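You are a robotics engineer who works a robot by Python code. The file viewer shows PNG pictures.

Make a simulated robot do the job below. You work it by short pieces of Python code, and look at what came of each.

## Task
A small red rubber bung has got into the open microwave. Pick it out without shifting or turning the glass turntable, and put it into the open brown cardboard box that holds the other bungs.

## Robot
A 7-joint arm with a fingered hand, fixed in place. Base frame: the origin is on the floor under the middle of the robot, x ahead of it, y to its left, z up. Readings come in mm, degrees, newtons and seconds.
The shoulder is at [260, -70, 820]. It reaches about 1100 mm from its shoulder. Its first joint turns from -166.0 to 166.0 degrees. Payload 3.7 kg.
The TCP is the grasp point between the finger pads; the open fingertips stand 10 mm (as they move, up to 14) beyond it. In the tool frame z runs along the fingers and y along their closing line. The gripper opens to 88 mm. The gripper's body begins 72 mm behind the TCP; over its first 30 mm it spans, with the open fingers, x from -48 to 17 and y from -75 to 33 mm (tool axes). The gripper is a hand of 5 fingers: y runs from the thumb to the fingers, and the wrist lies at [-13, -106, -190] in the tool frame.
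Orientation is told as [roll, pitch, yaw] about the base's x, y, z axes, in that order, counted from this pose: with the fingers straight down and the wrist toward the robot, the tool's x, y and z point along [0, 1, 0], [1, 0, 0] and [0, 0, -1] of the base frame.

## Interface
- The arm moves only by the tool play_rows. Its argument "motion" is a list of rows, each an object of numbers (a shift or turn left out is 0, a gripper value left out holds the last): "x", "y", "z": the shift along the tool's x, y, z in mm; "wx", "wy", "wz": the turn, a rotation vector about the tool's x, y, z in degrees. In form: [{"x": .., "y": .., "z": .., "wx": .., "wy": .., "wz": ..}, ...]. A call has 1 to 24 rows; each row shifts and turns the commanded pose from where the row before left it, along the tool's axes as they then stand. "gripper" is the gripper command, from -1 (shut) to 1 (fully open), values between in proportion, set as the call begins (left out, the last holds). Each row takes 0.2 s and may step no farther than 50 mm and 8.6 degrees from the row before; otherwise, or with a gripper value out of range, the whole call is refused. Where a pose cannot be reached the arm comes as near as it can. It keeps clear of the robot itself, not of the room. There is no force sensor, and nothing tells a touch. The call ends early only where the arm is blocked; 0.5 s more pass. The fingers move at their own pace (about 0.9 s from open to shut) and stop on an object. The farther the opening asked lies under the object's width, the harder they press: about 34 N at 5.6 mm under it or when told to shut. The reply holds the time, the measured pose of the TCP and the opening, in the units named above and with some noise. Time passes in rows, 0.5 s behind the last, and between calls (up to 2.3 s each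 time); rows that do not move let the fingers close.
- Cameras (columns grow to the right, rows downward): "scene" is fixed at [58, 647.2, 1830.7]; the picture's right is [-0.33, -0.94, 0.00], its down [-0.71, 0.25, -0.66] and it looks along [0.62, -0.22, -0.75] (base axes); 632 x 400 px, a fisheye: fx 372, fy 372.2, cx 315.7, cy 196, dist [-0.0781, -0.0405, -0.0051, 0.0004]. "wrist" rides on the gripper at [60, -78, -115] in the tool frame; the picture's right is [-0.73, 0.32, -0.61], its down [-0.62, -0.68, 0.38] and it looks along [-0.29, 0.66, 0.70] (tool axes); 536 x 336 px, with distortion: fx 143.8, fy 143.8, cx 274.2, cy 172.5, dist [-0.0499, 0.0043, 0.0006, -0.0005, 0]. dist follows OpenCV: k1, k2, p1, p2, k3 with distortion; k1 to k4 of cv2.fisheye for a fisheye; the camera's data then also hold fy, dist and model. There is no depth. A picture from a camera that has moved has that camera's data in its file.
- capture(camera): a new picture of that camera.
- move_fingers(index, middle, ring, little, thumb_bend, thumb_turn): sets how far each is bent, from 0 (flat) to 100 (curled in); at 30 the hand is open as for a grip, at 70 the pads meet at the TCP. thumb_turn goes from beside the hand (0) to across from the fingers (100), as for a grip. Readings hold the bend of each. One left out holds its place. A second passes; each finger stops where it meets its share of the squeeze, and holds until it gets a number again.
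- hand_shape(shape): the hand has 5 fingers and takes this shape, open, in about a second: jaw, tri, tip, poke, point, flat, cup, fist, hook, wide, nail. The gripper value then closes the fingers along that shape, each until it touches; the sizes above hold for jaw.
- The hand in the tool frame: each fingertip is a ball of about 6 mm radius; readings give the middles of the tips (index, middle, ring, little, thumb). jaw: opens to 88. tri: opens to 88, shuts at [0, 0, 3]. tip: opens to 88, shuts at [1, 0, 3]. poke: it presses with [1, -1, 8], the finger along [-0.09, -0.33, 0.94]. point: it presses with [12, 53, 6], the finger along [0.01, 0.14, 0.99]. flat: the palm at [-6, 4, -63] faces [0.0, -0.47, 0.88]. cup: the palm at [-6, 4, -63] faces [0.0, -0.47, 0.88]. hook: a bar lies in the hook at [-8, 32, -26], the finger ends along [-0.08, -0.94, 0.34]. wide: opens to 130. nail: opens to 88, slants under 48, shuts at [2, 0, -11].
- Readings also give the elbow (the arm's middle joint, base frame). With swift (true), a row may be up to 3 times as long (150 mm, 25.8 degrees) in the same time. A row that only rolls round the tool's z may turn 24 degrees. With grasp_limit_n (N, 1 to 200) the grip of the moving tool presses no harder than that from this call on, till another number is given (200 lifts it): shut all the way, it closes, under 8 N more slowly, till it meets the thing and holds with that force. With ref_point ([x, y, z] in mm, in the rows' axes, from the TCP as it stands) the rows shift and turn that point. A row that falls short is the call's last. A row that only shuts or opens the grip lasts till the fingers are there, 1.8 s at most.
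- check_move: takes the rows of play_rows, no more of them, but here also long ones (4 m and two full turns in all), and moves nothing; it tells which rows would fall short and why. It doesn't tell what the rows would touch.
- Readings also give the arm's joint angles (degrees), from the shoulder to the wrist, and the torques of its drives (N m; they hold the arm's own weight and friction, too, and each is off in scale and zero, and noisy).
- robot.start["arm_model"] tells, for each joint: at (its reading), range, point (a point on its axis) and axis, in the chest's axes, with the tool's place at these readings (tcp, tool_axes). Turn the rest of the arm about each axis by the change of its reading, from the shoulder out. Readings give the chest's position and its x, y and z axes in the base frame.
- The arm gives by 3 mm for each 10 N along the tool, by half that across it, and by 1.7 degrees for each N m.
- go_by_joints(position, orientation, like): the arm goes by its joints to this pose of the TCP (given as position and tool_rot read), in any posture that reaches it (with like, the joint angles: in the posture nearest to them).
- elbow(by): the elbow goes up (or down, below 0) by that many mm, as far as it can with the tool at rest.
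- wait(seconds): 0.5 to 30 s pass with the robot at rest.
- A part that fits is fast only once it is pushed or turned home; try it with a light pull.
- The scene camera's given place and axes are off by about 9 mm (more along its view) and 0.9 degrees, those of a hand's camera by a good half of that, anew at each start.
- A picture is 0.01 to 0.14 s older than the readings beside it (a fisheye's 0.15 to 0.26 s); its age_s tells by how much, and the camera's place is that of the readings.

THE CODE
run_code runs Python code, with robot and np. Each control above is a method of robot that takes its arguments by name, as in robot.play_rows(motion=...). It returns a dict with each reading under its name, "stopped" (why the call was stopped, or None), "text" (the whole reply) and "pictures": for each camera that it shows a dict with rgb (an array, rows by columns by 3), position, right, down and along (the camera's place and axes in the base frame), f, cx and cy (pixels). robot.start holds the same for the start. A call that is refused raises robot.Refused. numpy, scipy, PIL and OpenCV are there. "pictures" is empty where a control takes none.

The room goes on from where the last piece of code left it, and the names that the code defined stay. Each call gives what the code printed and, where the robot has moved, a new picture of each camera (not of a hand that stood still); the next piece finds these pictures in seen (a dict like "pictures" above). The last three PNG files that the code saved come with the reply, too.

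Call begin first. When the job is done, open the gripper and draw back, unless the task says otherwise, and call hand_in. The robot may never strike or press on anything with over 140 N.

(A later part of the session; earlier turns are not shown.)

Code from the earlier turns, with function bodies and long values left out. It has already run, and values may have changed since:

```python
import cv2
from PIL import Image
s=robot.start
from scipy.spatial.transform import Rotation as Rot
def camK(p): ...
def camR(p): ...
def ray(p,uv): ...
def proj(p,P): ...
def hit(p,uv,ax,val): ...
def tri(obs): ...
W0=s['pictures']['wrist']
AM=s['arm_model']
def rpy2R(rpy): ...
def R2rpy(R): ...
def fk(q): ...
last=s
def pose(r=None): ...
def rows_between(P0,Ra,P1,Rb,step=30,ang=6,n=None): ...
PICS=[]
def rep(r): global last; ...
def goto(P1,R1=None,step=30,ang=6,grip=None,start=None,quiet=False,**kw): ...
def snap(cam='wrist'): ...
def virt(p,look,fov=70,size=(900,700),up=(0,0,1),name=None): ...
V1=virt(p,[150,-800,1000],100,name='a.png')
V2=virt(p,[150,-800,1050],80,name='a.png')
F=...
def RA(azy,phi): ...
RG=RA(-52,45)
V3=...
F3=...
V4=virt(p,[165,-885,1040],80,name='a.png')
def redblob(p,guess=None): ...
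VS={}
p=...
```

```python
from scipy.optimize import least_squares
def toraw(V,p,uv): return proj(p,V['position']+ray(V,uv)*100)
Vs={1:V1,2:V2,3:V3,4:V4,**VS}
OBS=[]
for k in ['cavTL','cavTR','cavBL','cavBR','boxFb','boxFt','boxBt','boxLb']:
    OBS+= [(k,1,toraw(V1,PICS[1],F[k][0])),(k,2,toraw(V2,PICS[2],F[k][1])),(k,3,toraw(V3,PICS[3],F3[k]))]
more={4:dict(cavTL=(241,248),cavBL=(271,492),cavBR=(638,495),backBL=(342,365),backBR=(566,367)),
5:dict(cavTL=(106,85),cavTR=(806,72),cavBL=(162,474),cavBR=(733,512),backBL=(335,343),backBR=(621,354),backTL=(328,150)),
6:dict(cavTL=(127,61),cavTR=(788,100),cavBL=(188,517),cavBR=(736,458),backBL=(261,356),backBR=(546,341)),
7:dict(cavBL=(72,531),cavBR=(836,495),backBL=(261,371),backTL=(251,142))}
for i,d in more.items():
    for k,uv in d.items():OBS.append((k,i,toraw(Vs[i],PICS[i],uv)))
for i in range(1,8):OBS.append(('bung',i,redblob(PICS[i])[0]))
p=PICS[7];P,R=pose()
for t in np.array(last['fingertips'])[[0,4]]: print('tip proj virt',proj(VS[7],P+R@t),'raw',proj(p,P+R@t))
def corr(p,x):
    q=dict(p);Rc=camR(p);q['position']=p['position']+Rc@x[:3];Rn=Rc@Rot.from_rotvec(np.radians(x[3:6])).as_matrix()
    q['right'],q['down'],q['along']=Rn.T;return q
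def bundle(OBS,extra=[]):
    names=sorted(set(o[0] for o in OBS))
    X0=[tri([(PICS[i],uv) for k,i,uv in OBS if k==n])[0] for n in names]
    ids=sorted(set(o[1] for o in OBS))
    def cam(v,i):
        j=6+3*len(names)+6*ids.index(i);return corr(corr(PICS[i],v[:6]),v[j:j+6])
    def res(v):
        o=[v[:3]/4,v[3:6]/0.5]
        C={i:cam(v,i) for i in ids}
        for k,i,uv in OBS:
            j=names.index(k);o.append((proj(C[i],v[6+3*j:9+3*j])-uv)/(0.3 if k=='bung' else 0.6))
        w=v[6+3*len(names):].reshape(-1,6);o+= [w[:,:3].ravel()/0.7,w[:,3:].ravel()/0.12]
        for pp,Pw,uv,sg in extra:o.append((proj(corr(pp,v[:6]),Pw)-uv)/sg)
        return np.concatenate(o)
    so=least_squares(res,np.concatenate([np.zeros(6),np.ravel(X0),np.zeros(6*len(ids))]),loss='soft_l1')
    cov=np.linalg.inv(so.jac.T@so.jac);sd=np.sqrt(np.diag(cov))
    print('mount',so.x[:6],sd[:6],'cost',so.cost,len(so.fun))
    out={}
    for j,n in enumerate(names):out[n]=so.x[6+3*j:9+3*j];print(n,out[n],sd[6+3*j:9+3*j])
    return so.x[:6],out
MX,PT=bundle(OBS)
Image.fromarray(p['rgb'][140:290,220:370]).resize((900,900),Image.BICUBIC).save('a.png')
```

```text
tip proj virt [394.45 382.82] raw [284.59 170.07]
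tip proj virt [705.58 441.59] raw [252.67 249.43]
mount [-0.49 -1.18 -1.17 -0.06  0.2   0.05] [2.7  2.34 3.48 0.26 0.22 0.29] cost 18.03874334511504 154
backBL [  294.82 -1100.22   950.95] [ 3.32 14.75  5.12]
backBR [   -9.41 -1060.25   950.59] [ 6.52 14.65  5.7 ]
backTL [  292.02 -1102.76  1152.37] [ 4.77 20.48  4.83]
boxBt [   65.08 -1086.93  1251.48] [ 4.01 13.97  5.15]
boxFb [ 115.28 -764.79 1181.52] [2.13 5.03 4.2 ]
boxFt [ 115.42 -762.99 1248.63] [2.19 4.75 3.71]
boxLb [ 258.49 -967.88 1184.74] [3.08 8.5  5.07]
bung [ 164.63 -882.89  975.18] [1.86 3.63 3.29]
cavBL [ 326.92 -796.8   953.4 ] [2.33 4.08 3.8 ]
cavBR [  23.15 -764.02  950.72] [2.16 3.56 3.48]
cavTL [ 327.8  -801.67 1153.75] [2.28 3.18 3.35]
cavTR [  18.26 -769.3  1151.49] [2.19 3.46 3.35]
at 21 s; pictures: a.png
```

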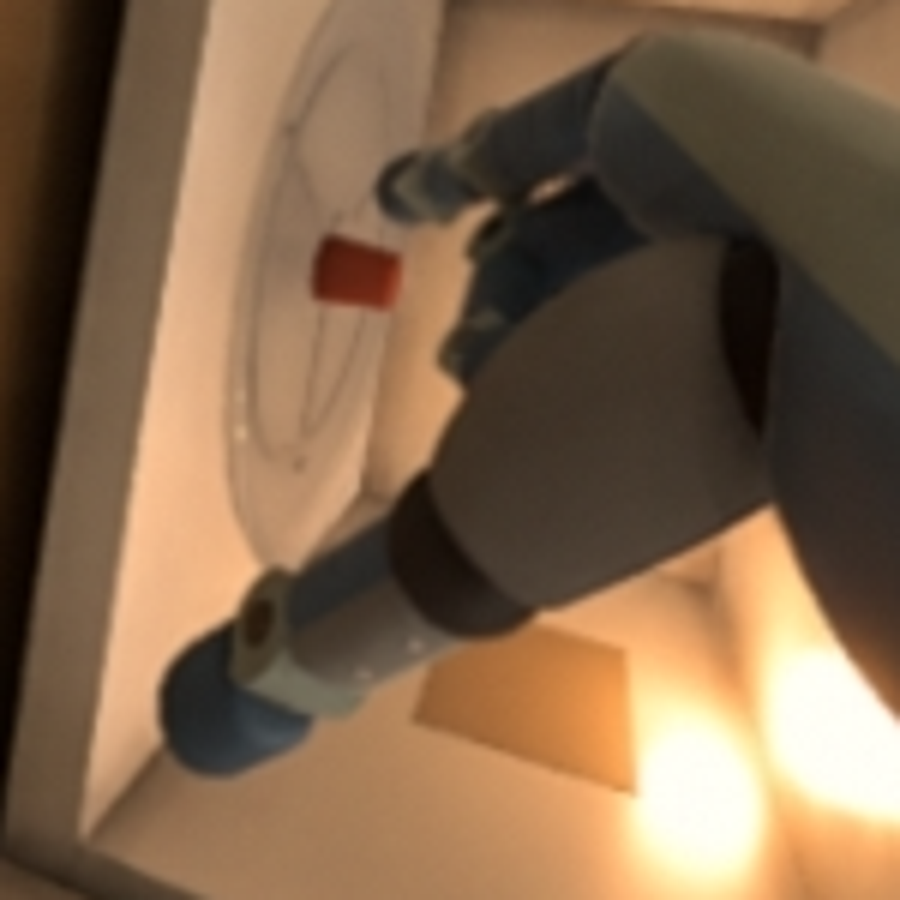

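```python
def toolcam(p=None):
    p=p or PICS[-1]
    q=dict(p);q['position']=np.array([60,-78,-115.])
    # tool-frame camera axes from the start data
    Rt=rpy2R(s['tool_rot']);Rc=Rt.T@camR(W0)
    q['right'],q['down'],q['along']=Rc.T;q['position']=Rt.T@(W0['position']-np.array(s['position']))
    return q
TC=toolcam();print(TC['position'],TC['right'],TC['down'],TC['along'])
TC['position']=np.array([60,-78,-115.])
def crop(p,x0=230,y0=150,w=110,h=110,z=6,marks=[],circ=[]):
    im=cv2.resize(p['rgb'][y0:y0+h,x0:x0+w],None,fx=z,fy=z,interpolation=cv2.INTER_CUBIC)
    for m in marks:
        c=(int((m[0]-x0+.5)*z),int((m[1]-y0+.5)*z));cv2.drawMarker(im,c,(0,255,0),cv2.MARKER_CROSS,10,1)
    return im
r=goto([183,-725,1040],RG)
ims=[];CAL=[]
for g in [0.0,-0.52,-1]:
    r=robot.play_rows(motion=[{}],gripper=g,grasp_limit_n=8);rep(r);print(r['fingertips'],r['bend'])
    p=snap();ft=np.array(r['fingertips']);m=proj(TC,ft[[0,4]]);print(m);CAL.append((p,ft))
    Image.fromarray(crop(p,z=8,marks=m)).save('abc'[len(CAL)-1]+'.png')
```

```text
[  59.6  -77.6 -117.2] [-0.73  0.32 -0.61] [-0.62 -0.68  0.38] [-0.29  0.66  0.7 ]
t 21.5 pos [182.7, -726.2, 1040.6] rot [-45.0, 0.0, -51.7] w 85.9 stopped None
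  q [-20.0, -20.4, -98.9, 102.8, -61.6, 27.1, -9.2] elbow [115.3, -167.2, 1253.9] tau [-2.49, 10.57, 6.14, -7.02, -0.55, -0.59, -0.01]
t 22.8 pos [182.9, -726.1, 1040.3] rot [-45.0, 0.0, -51.7] w 44.7 stopped None
  q [-20.0, -20.3, -99.0, 102.8, -61.7, 27.0, -9.1] elbow [115.3, -167.2, 1253.9] tau [-1.69, 10.64, 6.46, -7.01, -0.49, -0.68, 0.03]
[[0.0, 27.6, 3.9], [-6.5, -3.2, -40.0], [-20.9, -5.8, -47.7], [-30.4, -7.9, -52.4], [-1.0, -29.1, 3.1]] [49.0, 93.0, 95.0, 96.0, 51.0, 100.0]
pic 8 wrist [ 232.4 -588.  1080.6] [-0.14 -0.95 -0.29]
[[279.06 181.86]
 [261.8  226.57]]
t 24.5 pos [182.9, -726.1, 1040.3] rot [-45.0, 0.0, -51.7] w 18.0 stopped None
  q [-20.0, -20.3, -99.0, 102.8, -61.7, 27.0, -9.1] elbow [115.3, -167.2, 1253.9] tau [-1.95, 11.1, 6.45, -7.14, -0.46, -0.66, 0.0]
[[1.9, 15.7, 3.8], [-6.5, -3.2, -40.0], [-20.9, -5.8, -47.7], [-30.3, -7.6, -52.3], [0.2, -16.2, 2.1]] [61.0, 93.0, 95.0, 96.0, 61.0, 100.0]
pic 9 wrist [ 232.4 -588.  1080.6] [-0.14 -0.95 -0.29]
[[274.69 188.49]
 [266.45 213.65]]
t 25.6 pos [182.9, -726.1, 1040.3] rot [-45.0, 0.0, -51.7] w 0.0 stopped None
  q [-20.0, -20.3, -99.0, 102.8, -61.7, 27.0, -9.1] elbow [115.3, -167.2, 1253.9] tau [-2.13, 10.55, 6.7, -7.18, -0.44, -0.67, -0.01]
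[[0.6, 4.4, 4.1], [-6.8, -3.4, -39.3], [-21.2, -5.5, -47.0], [-30.6, -6.9, -53.2], [0.2, -5.4, 3.1]] [68.0, 93.0, 95.0, 96.0, 70.0, 100.0]
pic 10 wrist [ 232.4 -588.  1080.6] [-0.14 -0.95 -0.29]
[[272.01 197.21]
 [269.68 204.74]]
at 26 s; pictures: scene, wrist, a.png, b.png, c.png
```

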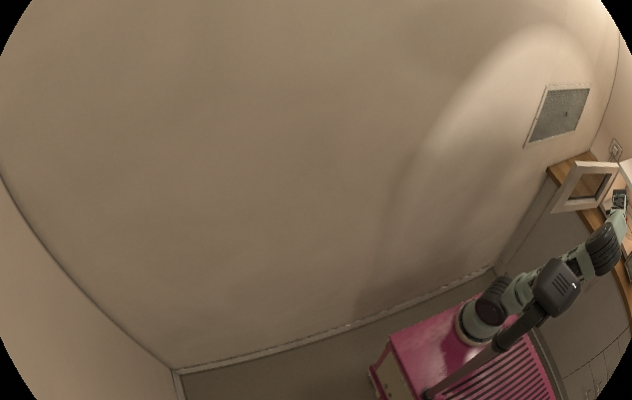

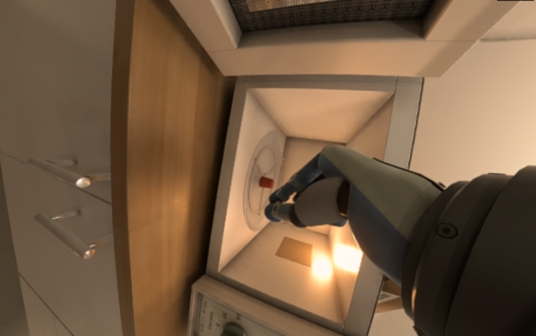

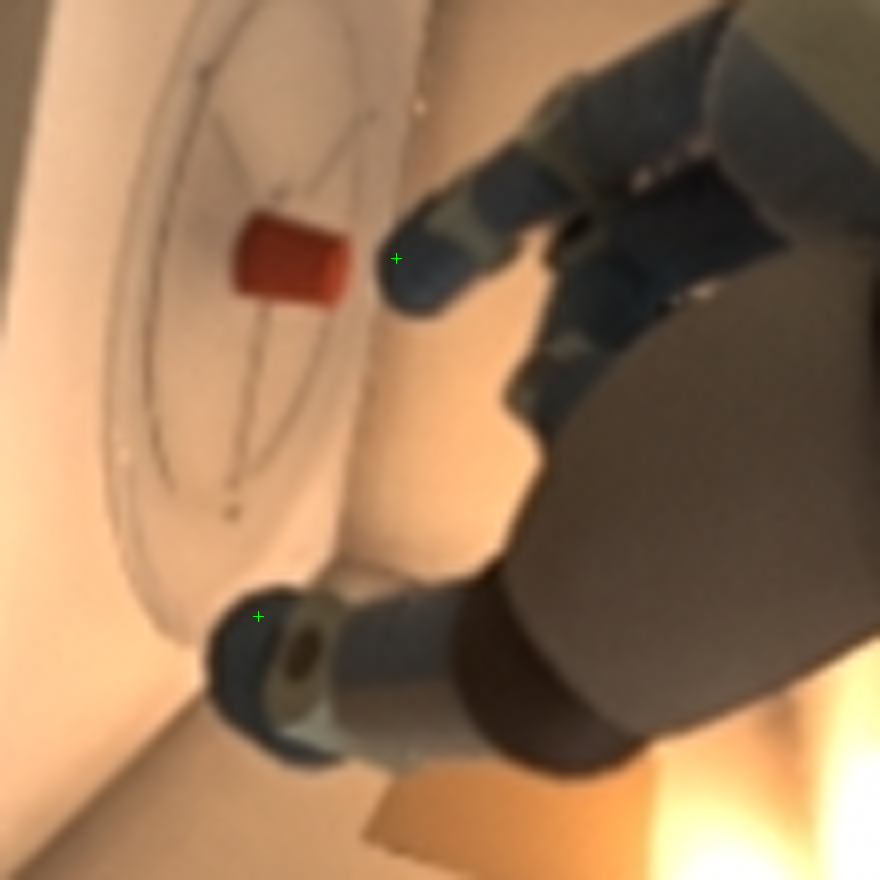

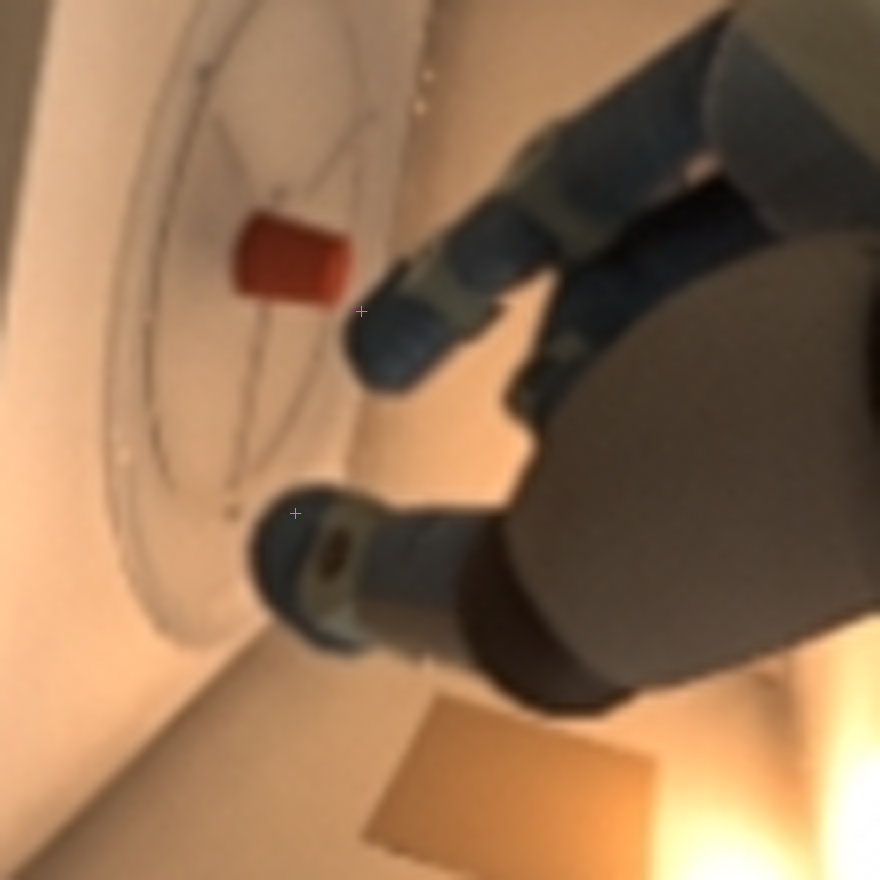

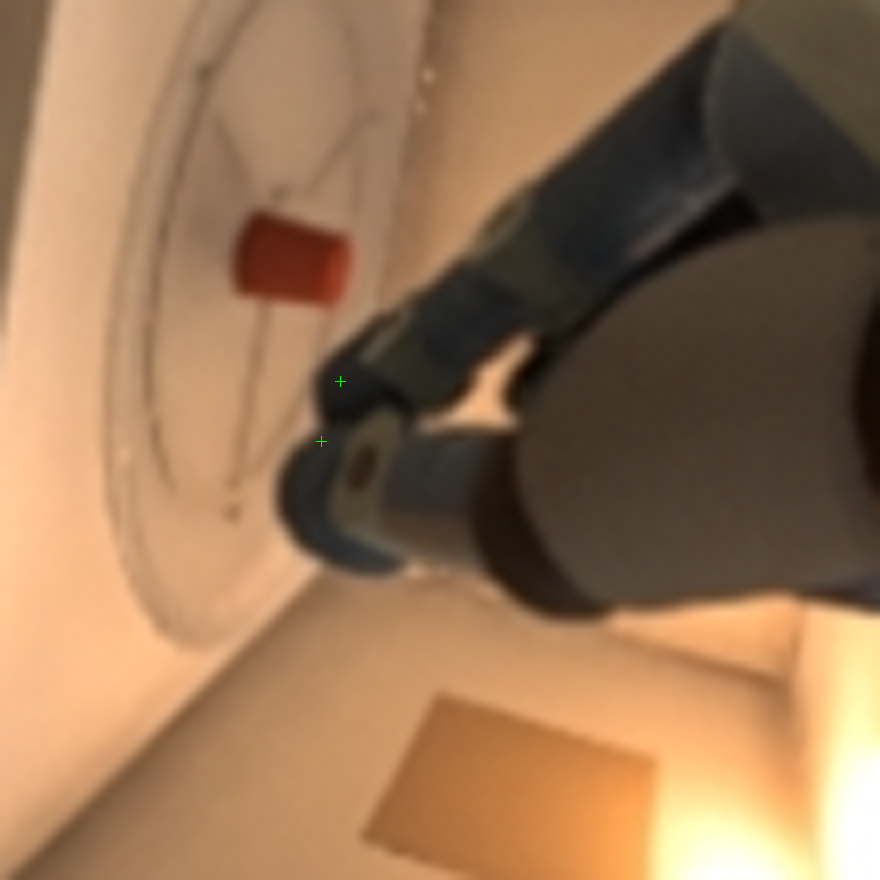

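```python
offs=[rpy2R(p['rot']).T@(p['position']-np.array(p['tcp'])) for p in PICS];print(np.mean(offs,0),np.std(offs,0))
Rs=Rot.from_matrix([rpy2R(p['rot']).T@camR(p) for p in PICS]).mean().as_matrix();print(Rs.T)
TC['right'],TC['down'],TC['along']=Rs.T;TC['position']=np.mean(offs,0)
z2r=lambda a:np.array([230+a[0]/8-.5,150+a[1]/8-.5])
EX=[(TC,CAL[0][1][0],z2r((420,275)),1.0),(TC,CAL[1][1][0],z2r((388,348)),1.0),(TC,CAL[2][1][0],z2r((362,400)),1.5),
    (TC,[-0.1,48.5,2.8],np.array([220+410/6-.5,140+187/6-.5]),1.0)]
for c,uv in zip(CAL,[(278,660),(317,552),(343,493)]):EX.append((TC,c[1][4]+[0,-2,0],z2r(uv),2.0))
OBS.append(('bung',8,redblob(PICS[8])[0]))
MX,PT=bundle(OBS,EX)
for pp,Pw,uv,sg in EX:print(proj(corr(pp,MX),Pw)-uv)
ax=np.array([0,0.602,0.798]);w0=np.array([-12.4,-106,-189.7])
for uv in [(487,174),(536,167),(460,181),(445,188),(415,330),(404,300),(400,172),(330,146)]:
    d=ray(TC,uv);n=np.cross(d,ax);n/=np.linalg.norm(n)
    t=np.linalg.lstsq(np.array([d,-ax]).T,w0-TC['position'],rcond=None)[0]
    print(uv,'dist from axis',round(abs(n@(TC['position']-w0)),1),'along',t[1].round(1))
for j4 in [2,5,10,15,20,30,40]:
    q=list(AM['at']);q[3]=j4;_,_,pts=fk(q);print(j4,np.linalg.norm(pts[5]-pts[1]))
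```

```text
[  60.21  -77.69 -115.49] [0.6  1.16 0.82]
[[-0.73  0.32 -0.61]
 [-0.62 -0.68  0.38]
 [-0.29  0.66  0.7 ]]
mount [-4.56 -2.48  2.71 -0.16  0.31  0.11] [0.86 1.19 2.32 0.26 0.19 0.26] cost 21.636742657412157 176
backBL [  294.01 -1102.5    947.28] [ 2.91 14.58  4.05]
backBR [   -9.71 -1061.94   946.84] [ 6.41 14.51  4.93]
backTL [  291.15 -1104.35  1148.42] [ 4.31 20.21  3.79]
boxBt [   64.55 -1089.23  1246.89] [ 3.63 13.52  3.87]
boxFb [ 115.66 -766.47 1177.31] [1.7  4.66 3.2 ]
boxFt [ 115.9  -764.58 1244.3 ] [1.77 4.24 2.42]
boxLb [ 258.13 -970.3  1180.06] [2.65 8.38 4.01]
bung [ 164.29 -884.97  971.04] [1.13 3.08 1.41]
cavBL [ 326.59 -799.55  948.99] [1.85 3.54 2.14]
cavBR [  23.2  -766.28  946.23] [1.76 3.05 1.87]
cavTL [ 327.55 -804.11 1149.2 ] [1.59 2.4  1.25]
cavTR [  18.39 -771.13 1146.86] [1.65 2.79 1.58]
[-0.11  0.28]
[-0.33 -1.96]
[0.39 0.53]
[-0.6   0.95]
[0.45 0.54]
[0.12 0.46]
[-0.04 -1.61]
(487, 174) dist from axis 26.1 along 94.1
(536, 167) dist from axis 28.7 along 86.7
(460, 181) dist from axis 23.1 along 99.8
(445, 188) dist from axis 20.1 along 103.6
(415, 330) dist from axis 28.2 along 95.7
(404, 300) dist from axis 23.3 along 101.9
(400, 172) dist from axis 24.2 along 118.8
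(330, 146) dist from axis 38.2 along 159.8
2 881.4362122797787
5 882.924181466531
10 884.0638981951311
15 883.526704167933
20 881.3136328232495
30 871.8801065766417
40 855.8359079630418
at 26 s; pictures: none, as the robot has not moved
```

```python
def seg(a,b,ra,rb,n=6): return [(np.array(a,float)*(1-t)+np.array(b,float)*t,ra*(1-t)+rb*t) for t in np.linspace(0,1,n)]
HM=dict(housing=seg(w0,w0+ax*70,44,38)+seg(w0+ax*70,w0+ax*100,35,33),
 j6=[(w0+np.array([sx,0,0]),42) for sx in(-22,22)],
 palm=[(np.array([x,y,z],float),15) for x in(-33,5) for y,z in[(-45,-95),(-20,-95),(5,-85),(20,-72)]],
 index=seg([5,20,-72],[3,42,-35],13,10)+seg([3,42,-35],[0,28,4],10,7),
 others=[(np.array([x,y,z],float),10) for x in(-9,-23,-38) for y,z in[(25,-65),(30,-40),(10,-30),(-5,-45)]],
 thumb=seg([5,-35,-85],[3,-40,-45],20,15)+seg([3,-40,-45],[0,-40,-20],11,10)+seg([0,-40,-20],[0,-31,2],10,8.5),
 cam=[(np.array([60,-82,-120.]),25),(np.array([35,-80,-135.]),20)])
def sdbox(P,c,Rb,h):
    q=np.abs((P-c)@Rb)-h;return np.linalg.norm(np.maximum(q,0))+min(q.max(),0)
def yawR(a):return Rot.from_euler('z',a,degrees=True).as_matrix()
Rm=yawR(-6.7);cm=np.array([174,-785,0.])  # front centre; local y<0 is inside
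def mbox(x0,x1,y0,y1,z0,z1):return (cm+Rm@np.array([(x0+x1)/2,(y0+y1)/2,(z0+z1)/2]),Rm,np.array([x1-x0,y1-y0,z1-z0])/2)
ENV=dict(top=mbox(-290,175,-330,0,1148,1180),floor=mbox(-290,175,-330,0,900,948),glass=mbox(-125,125,-275,-25,948,959),left=mbox(153,175,-330,0,900,1180),right=mbox(-290,-153,-330,0,900,1180),panel=mbox(-290,-172,0,30,910,1180))
Fc=np.array([116,-764.5,0]);u1=np.array([0.577,-0.817,0]);u2=np.array([-0.817,-0.577,0]);Rb=np.array([u1,u2,[0,0,1]]).T
def bbox(a0,a1,b0,b1,z0,z1):return (Fc+Rb@np.array([(a0+a1)/2,(b0+b1)/2,(z0+z1)/2]),Rb,np.array([a1-a0,b1-b0,z1-z0])/2)
ENV.update(wallL=bbox(0,245,0,4,1178,1247),wallR=bbox(0,4,0,226,1178,1247),small=(np.array([139,-932,1198.]),np.eye(3),np.array([10,10,16])),grey=(np.array([28,-950,1195.]),np.eye(3),np.array([22,22,14])))
def clear(P,R,skip=()):
    o=[]
    for e,b in ENV.items():
        if e in skip:continue
        o.append(min((round(sdbox(P+R@c,*b)-r,1),k,e) for k,v in HM.items() for c,r in v))
    return sorted(o)[:3]
SH=np.array([260.3,-69.3,819.8])
for phi in(35,40,45):
  for az in(-45,-52,-60):
    R=RA(az,phi)
    for z in(976,990):print(phi,az,z,clear(np.array([164,-885,z]),R))
print()
for phi in(50,55,60,65):
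  for az in(-45,-60,-75):
    R=RA(az,phi)
    for Pp in([105,-845,1198],[100,-865,1198]):
        Pp=np.array(Pp,float);print(phi,az,Pp,'reach',np.linalg.norm(Pp+R@w0-SH).round(),clear(Pp,R,('top',))[:2])
```

```text
35 -45 976 [(np.float64(7.4), 'thumb', 'glass'), (np.float64(18.4), 'thumb', 'floor'), (np.float64(37.8), 'j6', 'top')]
35 -45 990 [(np.float64(21.4), 'thumb', 'glass'), (np.float64(32.4), 'thumb', 'floor'), (np.float64(32.7), 'j6', 'top')]
35 -52 976 [(np.float64(7.4), 'thumb', 'glass'), (np.float64(18.4), 'thumb', 'floor'), (np.float64(36.5), 'j6', 'top')]
35 -52 990 [(np.float64(21.4), 'thumb', 'glass'), (np.float64(31.3), 'housing', 'top'), (np.float64(32.4), 'thumb', 'floor')]
35 -60 976 [(np.float64(7.4), 'thumb', 'glass'), (np.float64(18.4), 'thumb', 'floor'), (np.float64(32.3), 'j6', 'top')]
35 -60 990 [(np.float64(21.4), 'thumb', 'glass'), (np.float64(26.9), 'j6', 'top'), (np.float64(32.4), 'thumb', 'floor')]
40 -45 976 [(np.float64(7.2), 'thumb', 'glass'), (np.float64(18.2), 'thumb', 'floor'), (np.float64(24.3), 'j6', 'top')]
40 -45 990 [(np.float64(20.4), 'housing', 'top'), (np.float64(21.2), 'thumb', 'glass'), (np.float64(32.2), 'thumb', 'floor')]
40 -52 976 [(np.float64(7.2), 'thumb', 'glass'), (np.float64(18.2), 'thumb', 'floor'), (np.float64(23.9), 'j6', 'top')]
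40 -52 990 [(np.float64(19.4), 'housing', 'top'), (np.float64(21.2), 'thumb', 'glass'), (np.float64(32.2), 'thumb', 'floor')]
40 -60 976 [(np.float64(7.2), 'thumb', 'glass'), (np.float64(18.2), 'thumb', 'floor'), (np.float64(20.8), 'j6', 'top')]
40 -60 990 [(np.float64(16.8), 'housing', 'top'), (np.float64(21.2), 'thumb', 'glass'), (np.float64(32.2), 'thumb', 'floor')]
45 -45 976 [(np.float64(7.1), 'thumb', 'glass'), (np.float64(11.1), 'j6', 'top'), (np.float64(18.1), 'thumb', 'floor')]
45 -45 990 [(np.float64(8.2), 'housing', 'top'), (np.float64(21.1), 'thumb', 'glass'), (np.float64(24.8), 'j6', 'wallL')]
45 -52 976 [(np.float64(7.1), 'thumb', 'glass'), (np.float64(11.8), 'j6', 'top'), (np.float64(18.1), 'thumb', 'floor')]
45 -52 990 [(np.float64(7.7), 'housing', 'top'), (np.float64(21.1), 'thumb', 'glass'), (np.float64(32.1), 'thumb', 'floor')]
45 -60 976 [(np.float64(7.1), 'thumb', 'glass'), (np.float64(9.9), 'j6', 'top'), (np.float64(18.1), 'thumb', 'floor')]
45 -60 990 [(np.float64(5.7), 'housing', 'top'), (np.float64(21.1), 'thumb', 'glass'), (np.float64(32.1), 'thumb', 'floor')]

50 -45 [ 105. -845. 1198.] reach 831.0 [(np.float64(-12.1), 'palm', 'wallL'), (np.float64(-7.1), 'thumb', 'wallR')]
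50 -45 [ 100. -865. 1198.] reach 847.0 [(np.float64(-0.4), 'palm', 'wallL'), (np.float64(6.4), 'thumb', 'wallR')]
50 -60 [ 105. -845. 1198.] reach 830.0 [(np.float64(-16.7), 'thumb', 'wallL'), (np.float64(3.4), 'thumb', 'wallR')]
50 -60 [ 100. -865. 1198.] reach 846.0 [(np.float64(-6.0), 'thumb', 'wallL'), (np.float64(16.9), 'thumb', 'wallR')]
50 -75 [ 105. -845. 1198.] reach 838.0 [(np.float64(-18.2), 'thumb', 'wallL'), (np.float64(12.3), 'thumb', 'wallR')]
50 -75 [ 100. -865. 1198.] reach 854.0 [(np.float64(-10.5), 'thumb', 'wallL'), (np.float64(14.5), 'index', 'small')]
55 -45 [ 105. -845. 1198.] reach 846.0 [(np.float64(-7.2), 'palm', 'wallL'), (np.float64(-5.5), 'thumb', 'wallR')]
55 -45 [ 100. -865. 1198.] reach 862.0 [(np.float64(5.2), 'palm', 'wallL'), (np.float64(7.6), 'thumb', 'wallR')]
55 -60 [ 105. -845. 1198.] reach 843.0 [(np.float64(-10.7), 'thumb', 'wallL'), (np.float64(3.2), 'thumb', 'wallR')]
55 -60 [ 100. -865. 1198.] reach 859.0 [(np.float64(0.7), 'thumb', 'wallL'), (np.float64(16.6), 'thumb', 'wallR')]
55 -75 [ 105. -845. 1198.] reach 848.0 [(np.float64(-14.5), 'thumb', 'wallL'), (np.float64(11.8), 'thumb', 'wallR')]
55 -75 [ 100. -865. 1198.] reach 864.0 [(np.float64(-4.1), 'thumb', 'wallL'), (np.float64(14.8), 'index', 'small')]
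60 -45 [ 105. -845. 1198.] reach 861.0 [(np.float64(-4.6), 'thumb', 'wallR'), (np.float64(-1.3), 'palm', 'wallL')]
60 -45 [ 100. -865. 1198.] reach 877.0 [(np.float64(8.8), 'thumb', 'wallR'), (np.float64(11.3), 'palm', 'wallL')]
60 -60 [ 105. -845. 1198.] reach 855.0 [(np.float64(-4.7), 'thumb', 'wallL'), (np.float64(2.9), 'thumb', 'wallR')]
60 -60 [ 100. -865. 1198.] reach 871.0 [(np.float64(7.4), 'thumb', 'wallL'), (np.float64(16.3), 'thumb', 'wallR')]
60 -75 [ 105. -845. 1198.] reach 858.0 [(np.float64(-10.1), 'thumb', 'wallL'), (np.float64(11.3), 'thumb', 'wallR')]
60 -75 [ 100. -865. 1198.] reach 874.0 [(np.float64(2.3), 'thumb', 'wallL'), (np.float64(14.9), 'index', 'small')]
65 -45 [ 105. -845. 1198.] reach 875.0 [(np.float64(-3.3), 'thumb', 'wallR'), (np.float64(4.6), 'palm', 'wallL')]
65 -45 [ 100. -865. 1198.] reach 892.0 [(np.float64(9.9), 'thumb', 'wallR'), (np.float64(17.4), 'palm', 'wallL')]
65 -60 [ 105. -845. 1198.] reach 867.0 [(np.float64(1.2), 'thumb', 'wallL'), (np.float64(2.6), 'thumb', 'wallR')]
65 -60 [ 100. -865. 1198.] reach 883.0 [(np.float64(14.1), 'thumb', 'wallL'), (np.float64(16.0), 'thumb', 'wallR')]
65 -75 [ 105. -845. 1198.] reach 867.0 [(np.float64(-5.2), 'thumb', 'wallL'), (np.float64(10.4), 'thumb', 'wallR')]
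65 -75 [ 100. -865. 1198.] reach 883.0 [(np.float64(8.1), 'thumb', 'wallL'), (np.float64(15.2), 'index', 'small')]
at 26 s; pictures: none, as the robot has not moved
```

```python
HC=np.array([c for v in HM.values() for c,r in v]);HR=np.array([r for v in HM.values() for c,r in v]);HN=[k for k,v in HM.items() for c,r in v]
def clr(P,R,keys):
    W=P+HC@R.T;o=[]
    for e in keys:
        c,Rb_,h=ENV[e];q=np.abs((W-c)@Rb_)-h
        o.append(np.linalg.norm(np.maximum(q,0),axis=1)+np.minimum(q.max(1),0)-HR)
    return np.array(o)
from scipy.optimize import minimize
RG=RA(-50,41);upT=RG.T@[0,0,1]
rng=np.random.default_rng(0)
for maxt,maxr in[(0,868),(10,868),(20,868),(28,868),(20,876)]:
    best=None
    for it in range(12):
        def mk(v):
            R=Rot.from_rotvec(np.radians([v[3],v[4],0])).as_matrix()@RA(v[2],41);return np.array([v[0],v[1],1199.]),R
        def cost(v):
            P,R=mk(v);c=clr(P,R,['wallL','wallR','small','grey']).min()
            return -c+2*max(0,np.linalg.norm(P+R@w0-SH)-maxr)+3*max(0,np.hypot(v[3],v[4])-maxt)+max(0,45-(P-Fc)@u1)+max(0,45-(P-Fc)@u2)
        so=minimize(cost,[90+rng.normal()*25,-875+rng.normal()*15,-60+rng.normal()*30,rng.normal()*8,rng.normal()*8],method='Nelder-Mead',options=dict(maxfev=1200,initial_simplex=None))
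        if best is None or so.fun<best.fun:best=so
    P,R=mk(best.x);print(maxt,maxr,best.x,round(-best.fun,1),'rpy',R2rpy(R),'reach',np.linalg.norm(P+R@w0-SH).round(),clear(P,R,('top',)))
```

```text
0 868 [  56.65 -877.95  -75.21    1.51   -0.42] 6.0 rpy [-48.21   1.35 -75.2 ] reach 857.0 [(np.float64(10.7), 'cam', 'wallL'), (np.float64(12.5), 'thumb', 'wallR'), (np.float64(17.8), 'index', 'grey')]
10 868 [  72.39 -876.32  -70.34    4.14   -9.1 ] 15.2 rpy [-39.03   0.83 -70.26] reach 868.0 [(np.float64(15.2), 'cam', 'wallL'), (np.float64(15.8), 'index', 'small'), (np.float64(17.2), 'thumb', 'wallR')]
20 868 [  62.58 -870.51  -95.41  -10.83  -16.82] 17.4 rpy [-31.09  -9.05 -96.84] reach 868.0 [(np.float64(17.4), 'cam', 'wallL'), (np.float64(17.4), 'thumb', 'wallR'), (np.float64(21.8), 'index', 'grey')]
28 868 [  87.41 -889.31  -77.8    -7.16  -27.07] 19.3 rpy [-23.65 -12.31 -80.58] reach 865.0 [(np.float64(19.3), 'cam', 'wallL'), (np.float64(19.3), 'index', 'small'), (np.float64(24.5), 'housing', 'wallR')]
20 876 [  72.75 -875.1   -85.64   -4.22  -21.38] 15.7 rpy [-27.93  -5.7  -86.71] reach 876.0 [(np.float64(21.1), 'cam', 'wallL'), (np.float64(21.1), 'thumb', 'wallR'), (np.float64(26.4), 'index', 'grey')]
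at 26 s; pictures: none, as the robot has not moved
```

```python
RNG=np.array(AM['range'])
def ik(P,R,q0,fix=None):
    def res(q):
        p_,R_,_=fk(q);o=[p_-P,np.degrees(Rot.from_matrix(R_@R.T).as_rotvec())*3,(q-q0)*1e-3]
        if fix:o.append([(q[fix[0]]-fix[1])])
        return np.concatenate(o)
    so=least_squares(res,np.clip(q0,RNG[:,0]+1,RNG[:,1]-1),bounds=(RNG[:,0],RNG[:,1]));return so.x,np.linalg.norm(so.fun[:6])
PG=np.array([164,-885,976.]);PS=np.array([75,-878,1199.]);RS=rpy2R([-36,-2,-72])
for nm,(Pp,Rp) in dict(grasp=(PG,RG),set=(PS,RS)).items():
    for j3 in(-145,-130,-110,-90):
        q,e=ik(Pp,Rp,np.array([-40,-40,j3,60,-60,30,0.]),(2,j3));print(nm,q,round(e,1),fk(q)[2][3])
    for j3 in(-30,0,30):
        q,e=ik(Pp,Rp,np.array([90,30,j3,60,-60,30,0.]),(2,j3));print(nm,q,round(e,1),fk(q)[2][3])
P,R=pose()
rows=rows_between(P,R,PG,RG,50);print(robot.check_move(motion=rows)['text'])
Pa=np.array([150,-660,1120.]);Pb=np.array([110,-700,1310.]);Pc=np.array([85,-830,1280.])
rows=rows_between(P,R,Pa,RG,80)+rows_between(Pa,RG,Pb,RG,60)+rows_between(Pb,RG,Pc,RS,60,10)+rows_between(Pc,RS,PS,RS,40);print(len(rows),robot.check_move(motion=rows)['text'])
```

```text
grasp [ -61.35  -30.55 -145.     83.66  -58.15   17.74  -16.43] 0.0 [ 153.61 -314.74 1204.07]
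grasp [ -52.77  -34.8  -130.     83.67  -72.88   24.13   -8.29] 0.0 [ 111.46 -318.2  1187.47]
grasp [ -44.28  -44.18 -110.     83.67  -88.54   36.06   -4.4 ] 0.0 [  47.7  -331.51 1144.35]
grasp [ -41.07  -58.38  -90.     83.67 -103.29   52.1    -6.78] 0.0 [ -11.65 -361.77 1064.32]
grasp [  75.23   29.56  -30.     83.64   53.62   16.44 -106.03] 0.0 [ 306.77 -327.56 1207.62]
grasp [ 95.37  26.98   0.    83.64   1.49  10.99 -64.03] 0.0 [ 237.01 -317.02 1216.48]
grasp [115.51  29.56  30.    83.64 -52.15  16.04 -20.51] 0.0 [ 166.5  -314.34 1207.64]
set [ -68.43  -38.61 -145.     32.74  -37.59   63.1   -31.17] 0.0 [ 165.87 -373.68 1162.89]
set [ -64.61  -40.84 -130.     32.74  -50.81   65.69  -28.21] 0.0 [ 149.82 -376.99 1155.06]
set [ -61.1   -44.98 -110.     32.75  -69.15   70.34  -25.31] 0.0 [ 130.57 -385.78 1139.63]
set [-59.87 -50.14 -90.    32.75 -88.47  76.12 -24.11] 0.0 [ 116.78 -399.94 1118.72]
set [ 90.7   38.05 -30.    32.71  18.24  60.65 -47.4 ] 0.0 [ 235.5  -384.99 1164.74]
set [100.4   36.48   0.    32.7   -7.69  60.03 -39.57] 0.0 [ 204.16 -375.04 1169.98]
set [110.1   38.05  30.    32.71 -33.27  62.42 -32.27] 0.0 [ 171.33 -373.17 1164.76]
every row is in reach
fingertips at the last pose, as now bent (base frame): [[166.0, -890.0, 972.0], [183.0, -868.0, 1006.0], [178.0, -868.0, 1022.0], [176.0, -868.0, 1033.0], [160.0, -883.0, 974.0]]
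12 every row is in reach
fingertips at the last pose, as now bent (base frame): [[77.0, -883.0, 1195.0], [92.0, -869.0, 1234.0], [84.0, -868.0, 1248.0], [80.0, -868.0, 1259.0], [73.0, -873.0, 1196.0]]
at 26 s; pictures: scene, wrist
```

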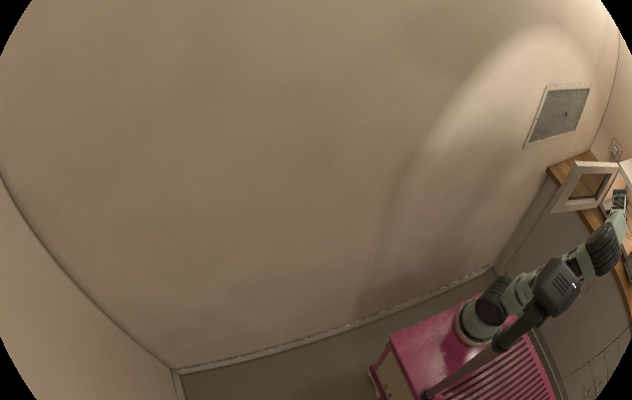

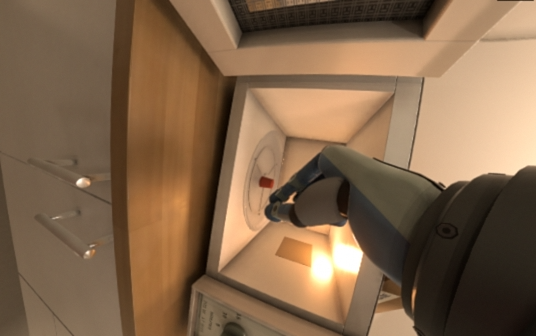

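```python
r=robot.play_rows(motion=[{}],gripper=0.32);rep(r);print(r['fingertips'])
def look(name=None):
    r=robot.wait(seconds=0.5);globals()['last']=r
    p=snap();b=redblob(p,PT['bung']);print('  at',r['position'],r['tool_rot'],'blob',b[0],b[1],'pred',proj(corr(p,MX),PT['bung']))
    if name:Image.fromarray(crop(p,z=8,marks=proj(corr(TC,MX),np.array(r['fingertips'])[[0,4]]))).save(name)
    return p,b
for k,(Pt,Rt) in enumerate([([160,-790,1000],RA(-25,38)),([200,-790,1000],RA(-72,38)),([182,-830,1000],RG)]):
    print(clear(np.array(Pt,float),Rt), 'wrist',np.array(Pt)+Rt@w0,'cam',np.array(Pt)+Rt@TC['position'])
    r=goto(Pt,Rt,step=15,ang=4)
    p,b=look('abc'[k]+'.png');OBS.append(('bung',len(PICS)-1,b[0]))
```

```text
t 26.8 pos [182.9, -726.1, 1040.4] rot [-45.0, 0.0, -51.7] w 57.4 stopped None
  q [-20.0, -20.3, -99.0, 102.8, -61.7, 27.0, -9.1] elbow [115.3, -167.2, 1253.9] tau [-1.83, 10.87, 6.59, -6.87, -0.45, -0.69, 0.0]
[[0.3, 35.3, 3.9], [-7.3, -2.6, -39.7], [-21.2, -5.5, -47.0], [-30.3, -7.0, -51.9], [0.5, -35.3, 3.2]]
[(np.float64(32.1), 'index', 'glass'), (np.float64(42.3), 'thumb', 'floor'), (np.float64(63.5), 'palm', 'top')] wrist [ 123.88 -616.64 1126.56] cam [ 143.71 -641.09 1023.66]
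t 28.8 pos [161.6, -792.1, 999.4] rot [-52.1, 0.3, -25.1] w 57.4 stopped None
  q [-21.9, -46.5, -90.4, 97.9, -65.3, 25.3, -43.7] elbow [-37.0, -235.4, 1144.3] tau [-2.01, 19.96, 13.84, -4.5, -0.39, -1.06, 0.02]
pic 11 wrist [ 145.1 -642.6 1023.7] [ 0.28 -0.94 -0.2 ]
  at [161.4, -792.0, 999.2] [-52.0, 0.2, -25.3] blob [266.3  203.42] [258 196  18  16 205] pred [266.17 202.78]
[(np.float64(31.5), 'index', 'glass'), (np.float64(42.5), 'index', 'floor'), (np.float64(49.1), 'palm', 'left')] wrist [ 302.15 -645.35 1126.56] cam [ 297.8  -676.53 1023.66]
t 32.1 pos [200.8, -787.4, 1000.4] rot [-52.1, -0.2, -71.8] w 57.4 stopped None
  q [-53.3, -25.1, -125.0, 96.4, -90.1, 47.3, 26.5] elbow [156.2, -264.0, 1233.0] tau [-2.04, 18.48, 6.18, -6.45, -1.03, -0.07, -0.01]
pic 12 wrist [ 297.8 -675.2 1022.8] [-0.48 -0.85 -0.2 ]
  at [200.9, -787.5, 1000.3] [-52.1, -0.2, -71.8] blob [272.05 179.72] [265 173  15  14 158] pred [272.95 180.19]
[(np.float64(31.2), 'thumb', 'glass'), (np.float64(42.2), 'thumb', 'floor'), (np.float64(45.6), 'housing', 'top')] wrist [ 217.31 -662.   1133.81] cam [ 229.09 -689.07 1030.33]
t 34.3 pos [179.3, -830.6, 1001.0] rot [-48.9, 0.2, -49.8] w 57.4 stopped None
  q [-41.5, -32.1, -115.1, 91.9, -79.2, 29.0, -2.6] elbow [88.2, -270.1, 1207.4] tau [-2.76, 19.32, 9.86, -6.09, -0.48, -0.64, 0.03]
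pic 13 wrist [ 226.6 -690.5 1031.2] [-0.12 -0.96 -0.24]
  at [179.5, -830.6, 1000.7] [-48.7, 0.2, -49.8] blob [264.4 197.3] [254 188  22  18 288] pred [264.12 197.33]
at 35 s; pictures: scene, wrist, a.png, b.png, c.png
```

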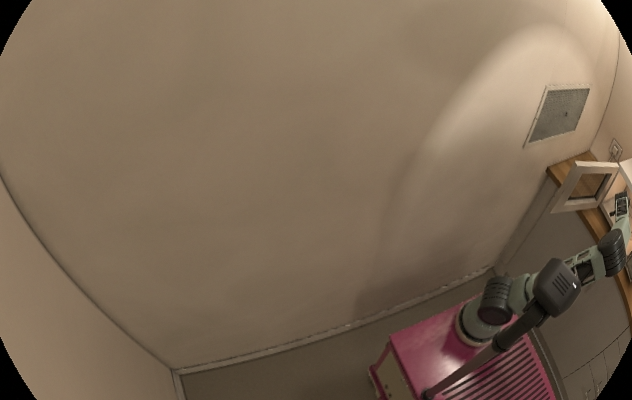

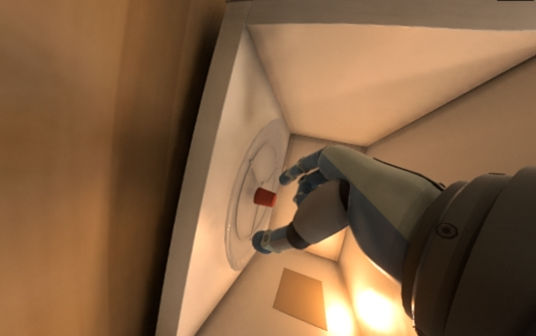

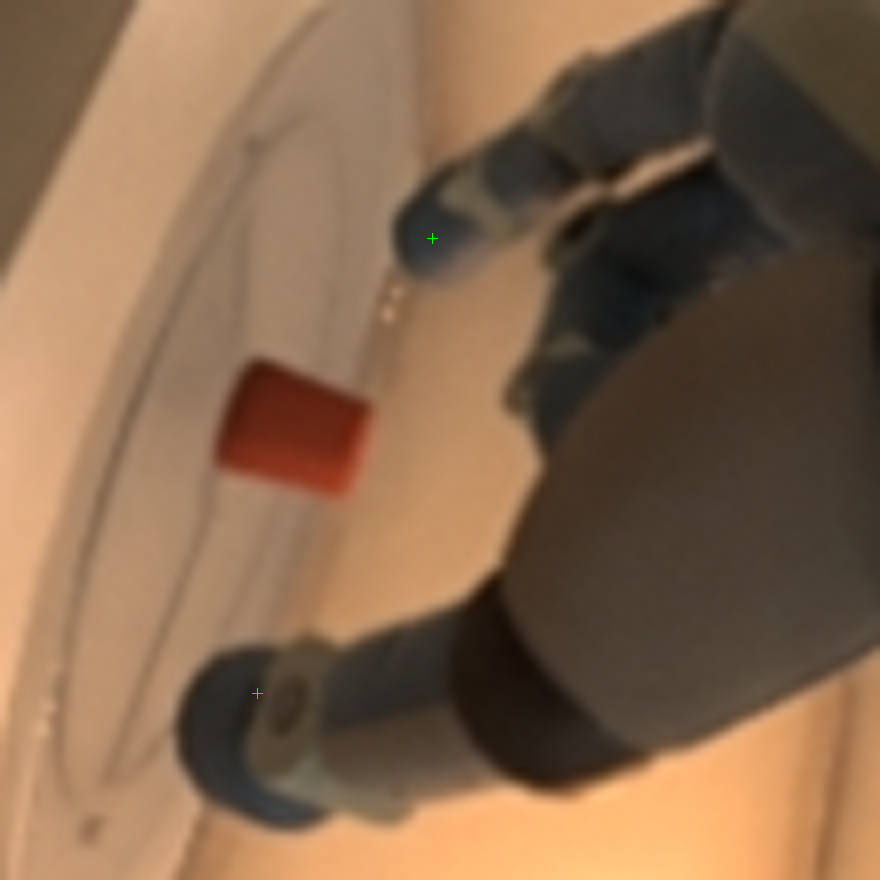

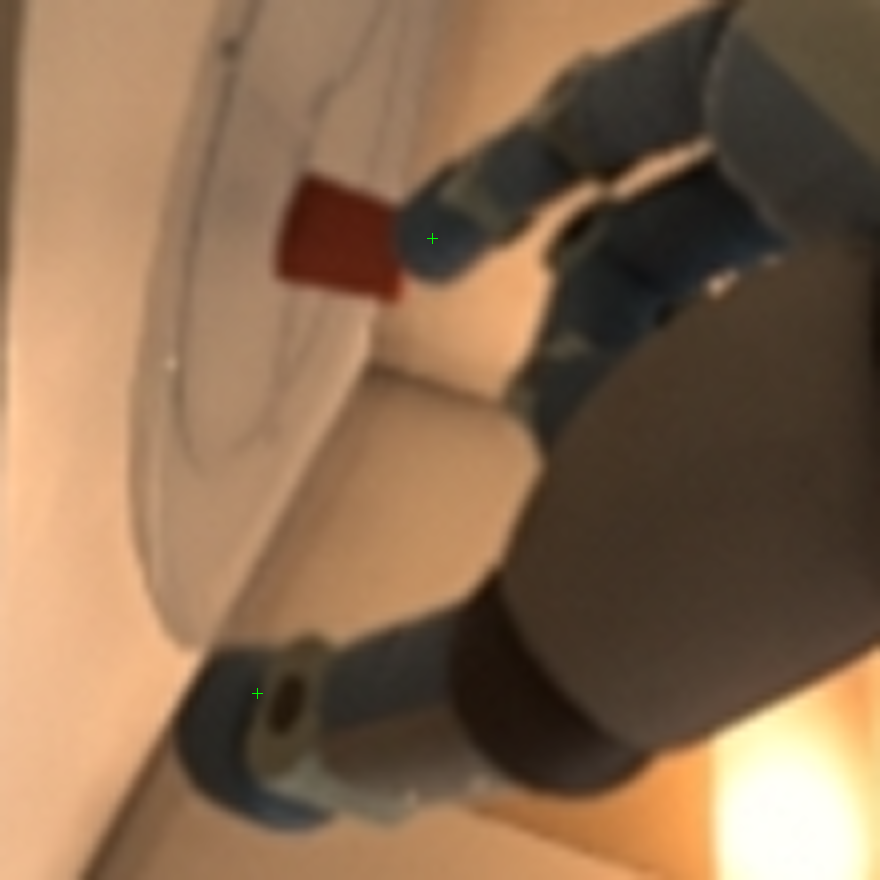

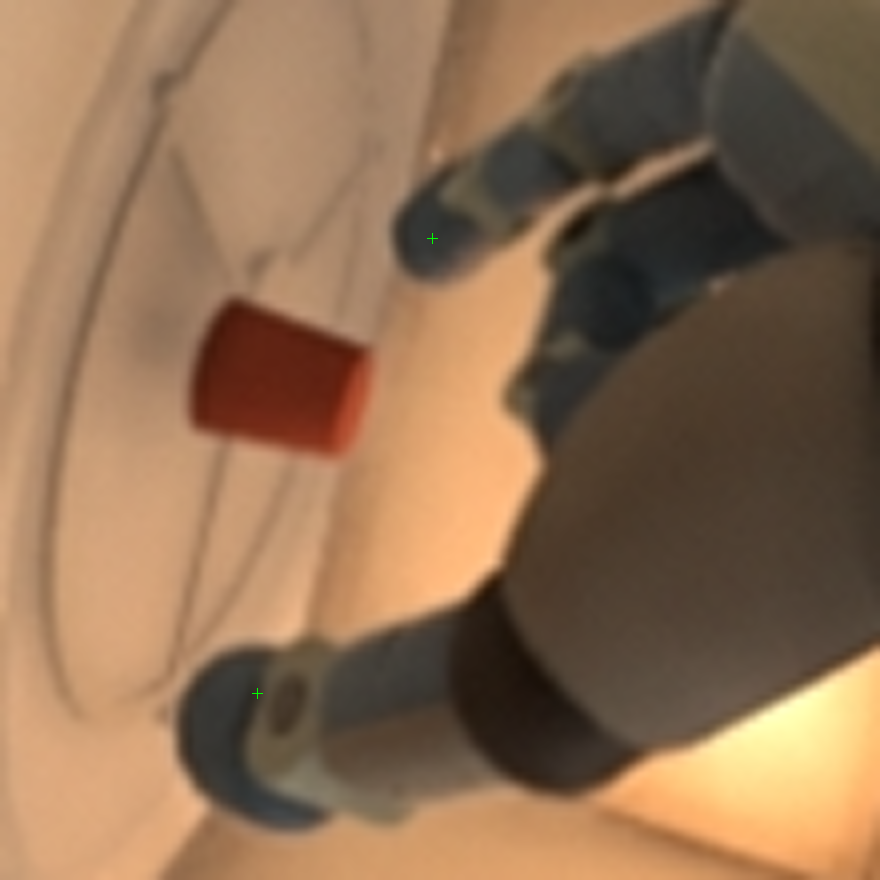

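```python
OBS=[o for o in OBS if o[1]!=12]+[('bung',12,z2r((348,243)))]
MX,PT=bundle(OBS,EX)
B=PT['bung'].copy()
PG=B+np.array([0,0,3.0])-RG@np.array([0.7,0,3.0]);print('PG',PG)
r=goto(PG-22*RG[:,2],RG,step=8,ang=3)
p,b=look('a.png');print(PG-22*RG[:,2]-pose()[0])
```

```text
mount [-4.65 -2.24  3.43 -0.11  0.34  0.15] [0.82 1.02 1.88 0.21 0.17 0.25] cost 22.034025538714676 200
backBL [  294.11 -1103.51   947.44] [ 2.62 14.41  3.92]
backBR [   -9.78 -1063.09   946.75] [ 6.34 14.23  4.76]
backTL [  291.09 -1105.23  1148.71] [ 4.13 20.14  3.73]
boxBt [   64.38 -1089.25  1247.38] [ 3.45 13.49  3.72]
boxFb [ 115.37 -767.1  1177.22] [1.55 4.43 3.11]
boxFt [ 115.61 -765.07 1244.24] [1.58 4.06 2.33]
boxLb [ 257.88 -970.82 1180.33] [2.47 8.26 3.95]
bung [ 164.07 -886.2   970.93] [0.9  1.65 0.87]
cavBL [ 326.47 -800.35  948.99] [1.76 3.24 2.07]
cavBR [  22.94 -767.28  945.95] [1.7  2.4  1.63]
cavTL [ 327.28 -804.72 1149.26] [1.44 2.   1.2 ]
cavTR [  18.06 -771.92 1146.66] [1.52 2.19 1.4 ]
PG [ 165.45 -885.04  976.43]
t 36.3 pos [180.5, -873.0, 991.5] rot [-49.1, -0.1, -50.3] w 57.4 stopped None
  q [-47.2, -37.3, -117.6, 85.1, -81.5, 31.6, -3.9] elbow [84.8, -314.6, 1179.0] tau [-1.7, 22.58, 10.37, -5.92, -0.66, -0.64, 0.11]
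pic 14 wrist [ 227.9 -732.4 1021.6] [-0.13 -0.96 -0.24]
  at [180.4, -872.8, 991.4] [-49.1, -0.1, -50.3] blob [259.81 208.04] [247 196  28  24 481] pred [259.59 207.74]
[-2.23 -1.57 -0.54]
at 37 s; pictures: scene, wrist, a.png
```

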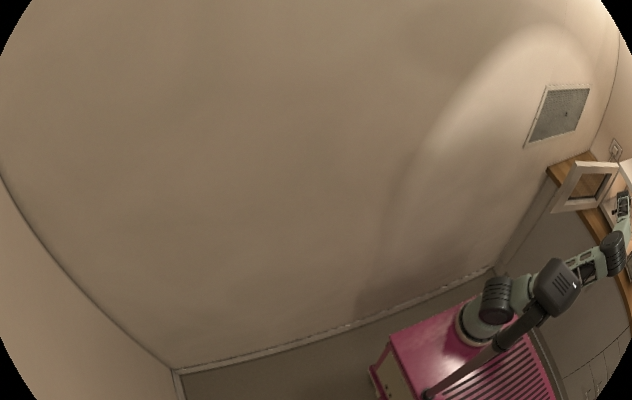

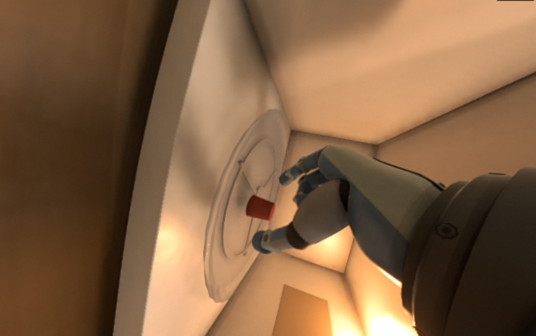

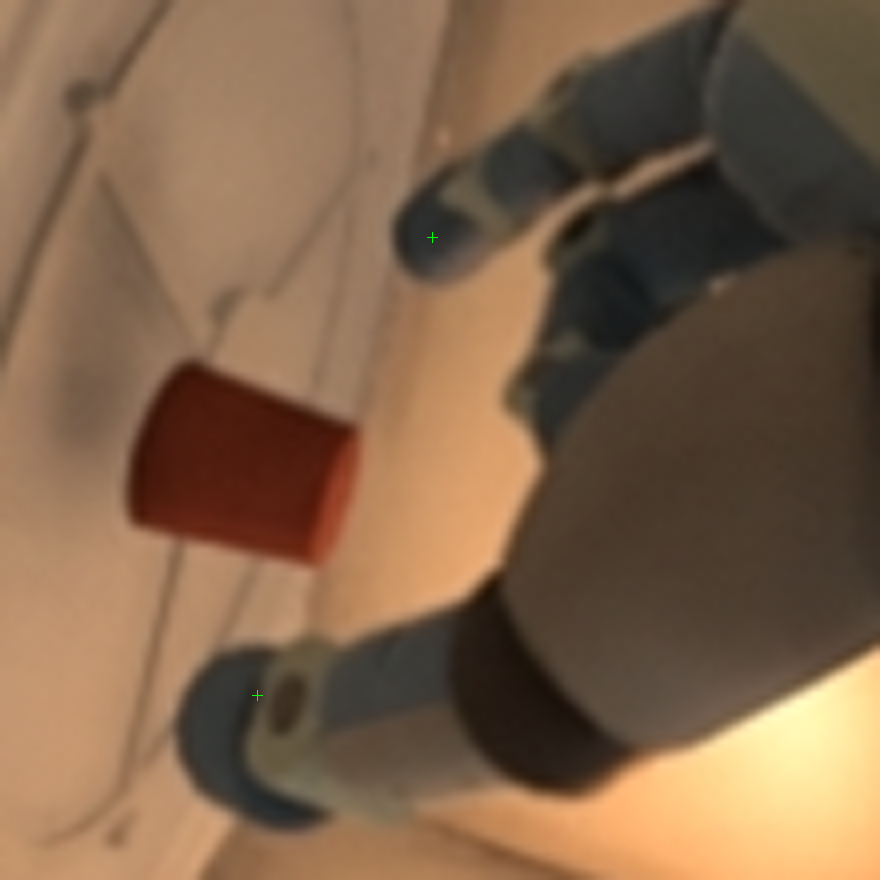

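```python
r=goto(PG,RG,step=5,ang=3)
p,b=look('a.png');print(PG-pose()[0])
r=robot.play_rows(motion=[{}],gripper=-0.12,grasp_limit_n=6);rep(r);print(r['fingertips'])
p,b=look('b.png');P,R=pose();print('bung in tool',R.T@(B-P))
```

```text
t 38.3 pos [164.4, -887.7, 976.8] rot [-49.2, 0.1, -49.8] w 57.4 stopped None
  q [-47.2, -39.7, -118.2, 83.6, -82.2, 30.5, -5.6] elbow [74.8, -325.6, 1167.2] tau [-2.0, 23.17, 10.46, -5.81, -0.63, -0.71, 0.06]
pic 15 wrist [ 209.6 -745.7 1006.4] [-0.12 -0.96 -0.24]
  at [164.1, -887.4, 976.6] [-49.2, 0.1, -49.8] blob [271.66 201.33] [257 188  31  27 590] pred [271.67 200.43]
[ 1.35  2.36 -0.17]
t 40.1 pos [164.2, -887.4, 976.5] rot [-49.2, 0.1, -49.8] w 37.8 stopped None
  q [-47.1, -39.6, -118.2, 83.6, -82.2, 30.5, -5.5] elbow [73.2, -322.9, 1169.6] tau [-1.94, 22.68, 10.62, -6.37, -0.53, -0.57, -0.02]
[[0.7, 24.3, 2.9], [-7.3, -2.6, -39.7], [-21.2, -5.5, -47.0], [-30.3, -7.0, -51.9], [0.6, -25.1, 2.4]]
pic 16 wrist [ 209.6 -745.7 1006.4] [-0.12 -0.96 -0.24]
  at [164.2, -887.4, 976.6] [-49.2, 0.1, -49.8] blob [271.7  201.27] [257 188  31  27 581] pred [271.67 200.43]
bung in tool [ 4.73 -0.99  3.2 ]
at 41 s; pictures: scene, wrist, a.png, b.png
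```

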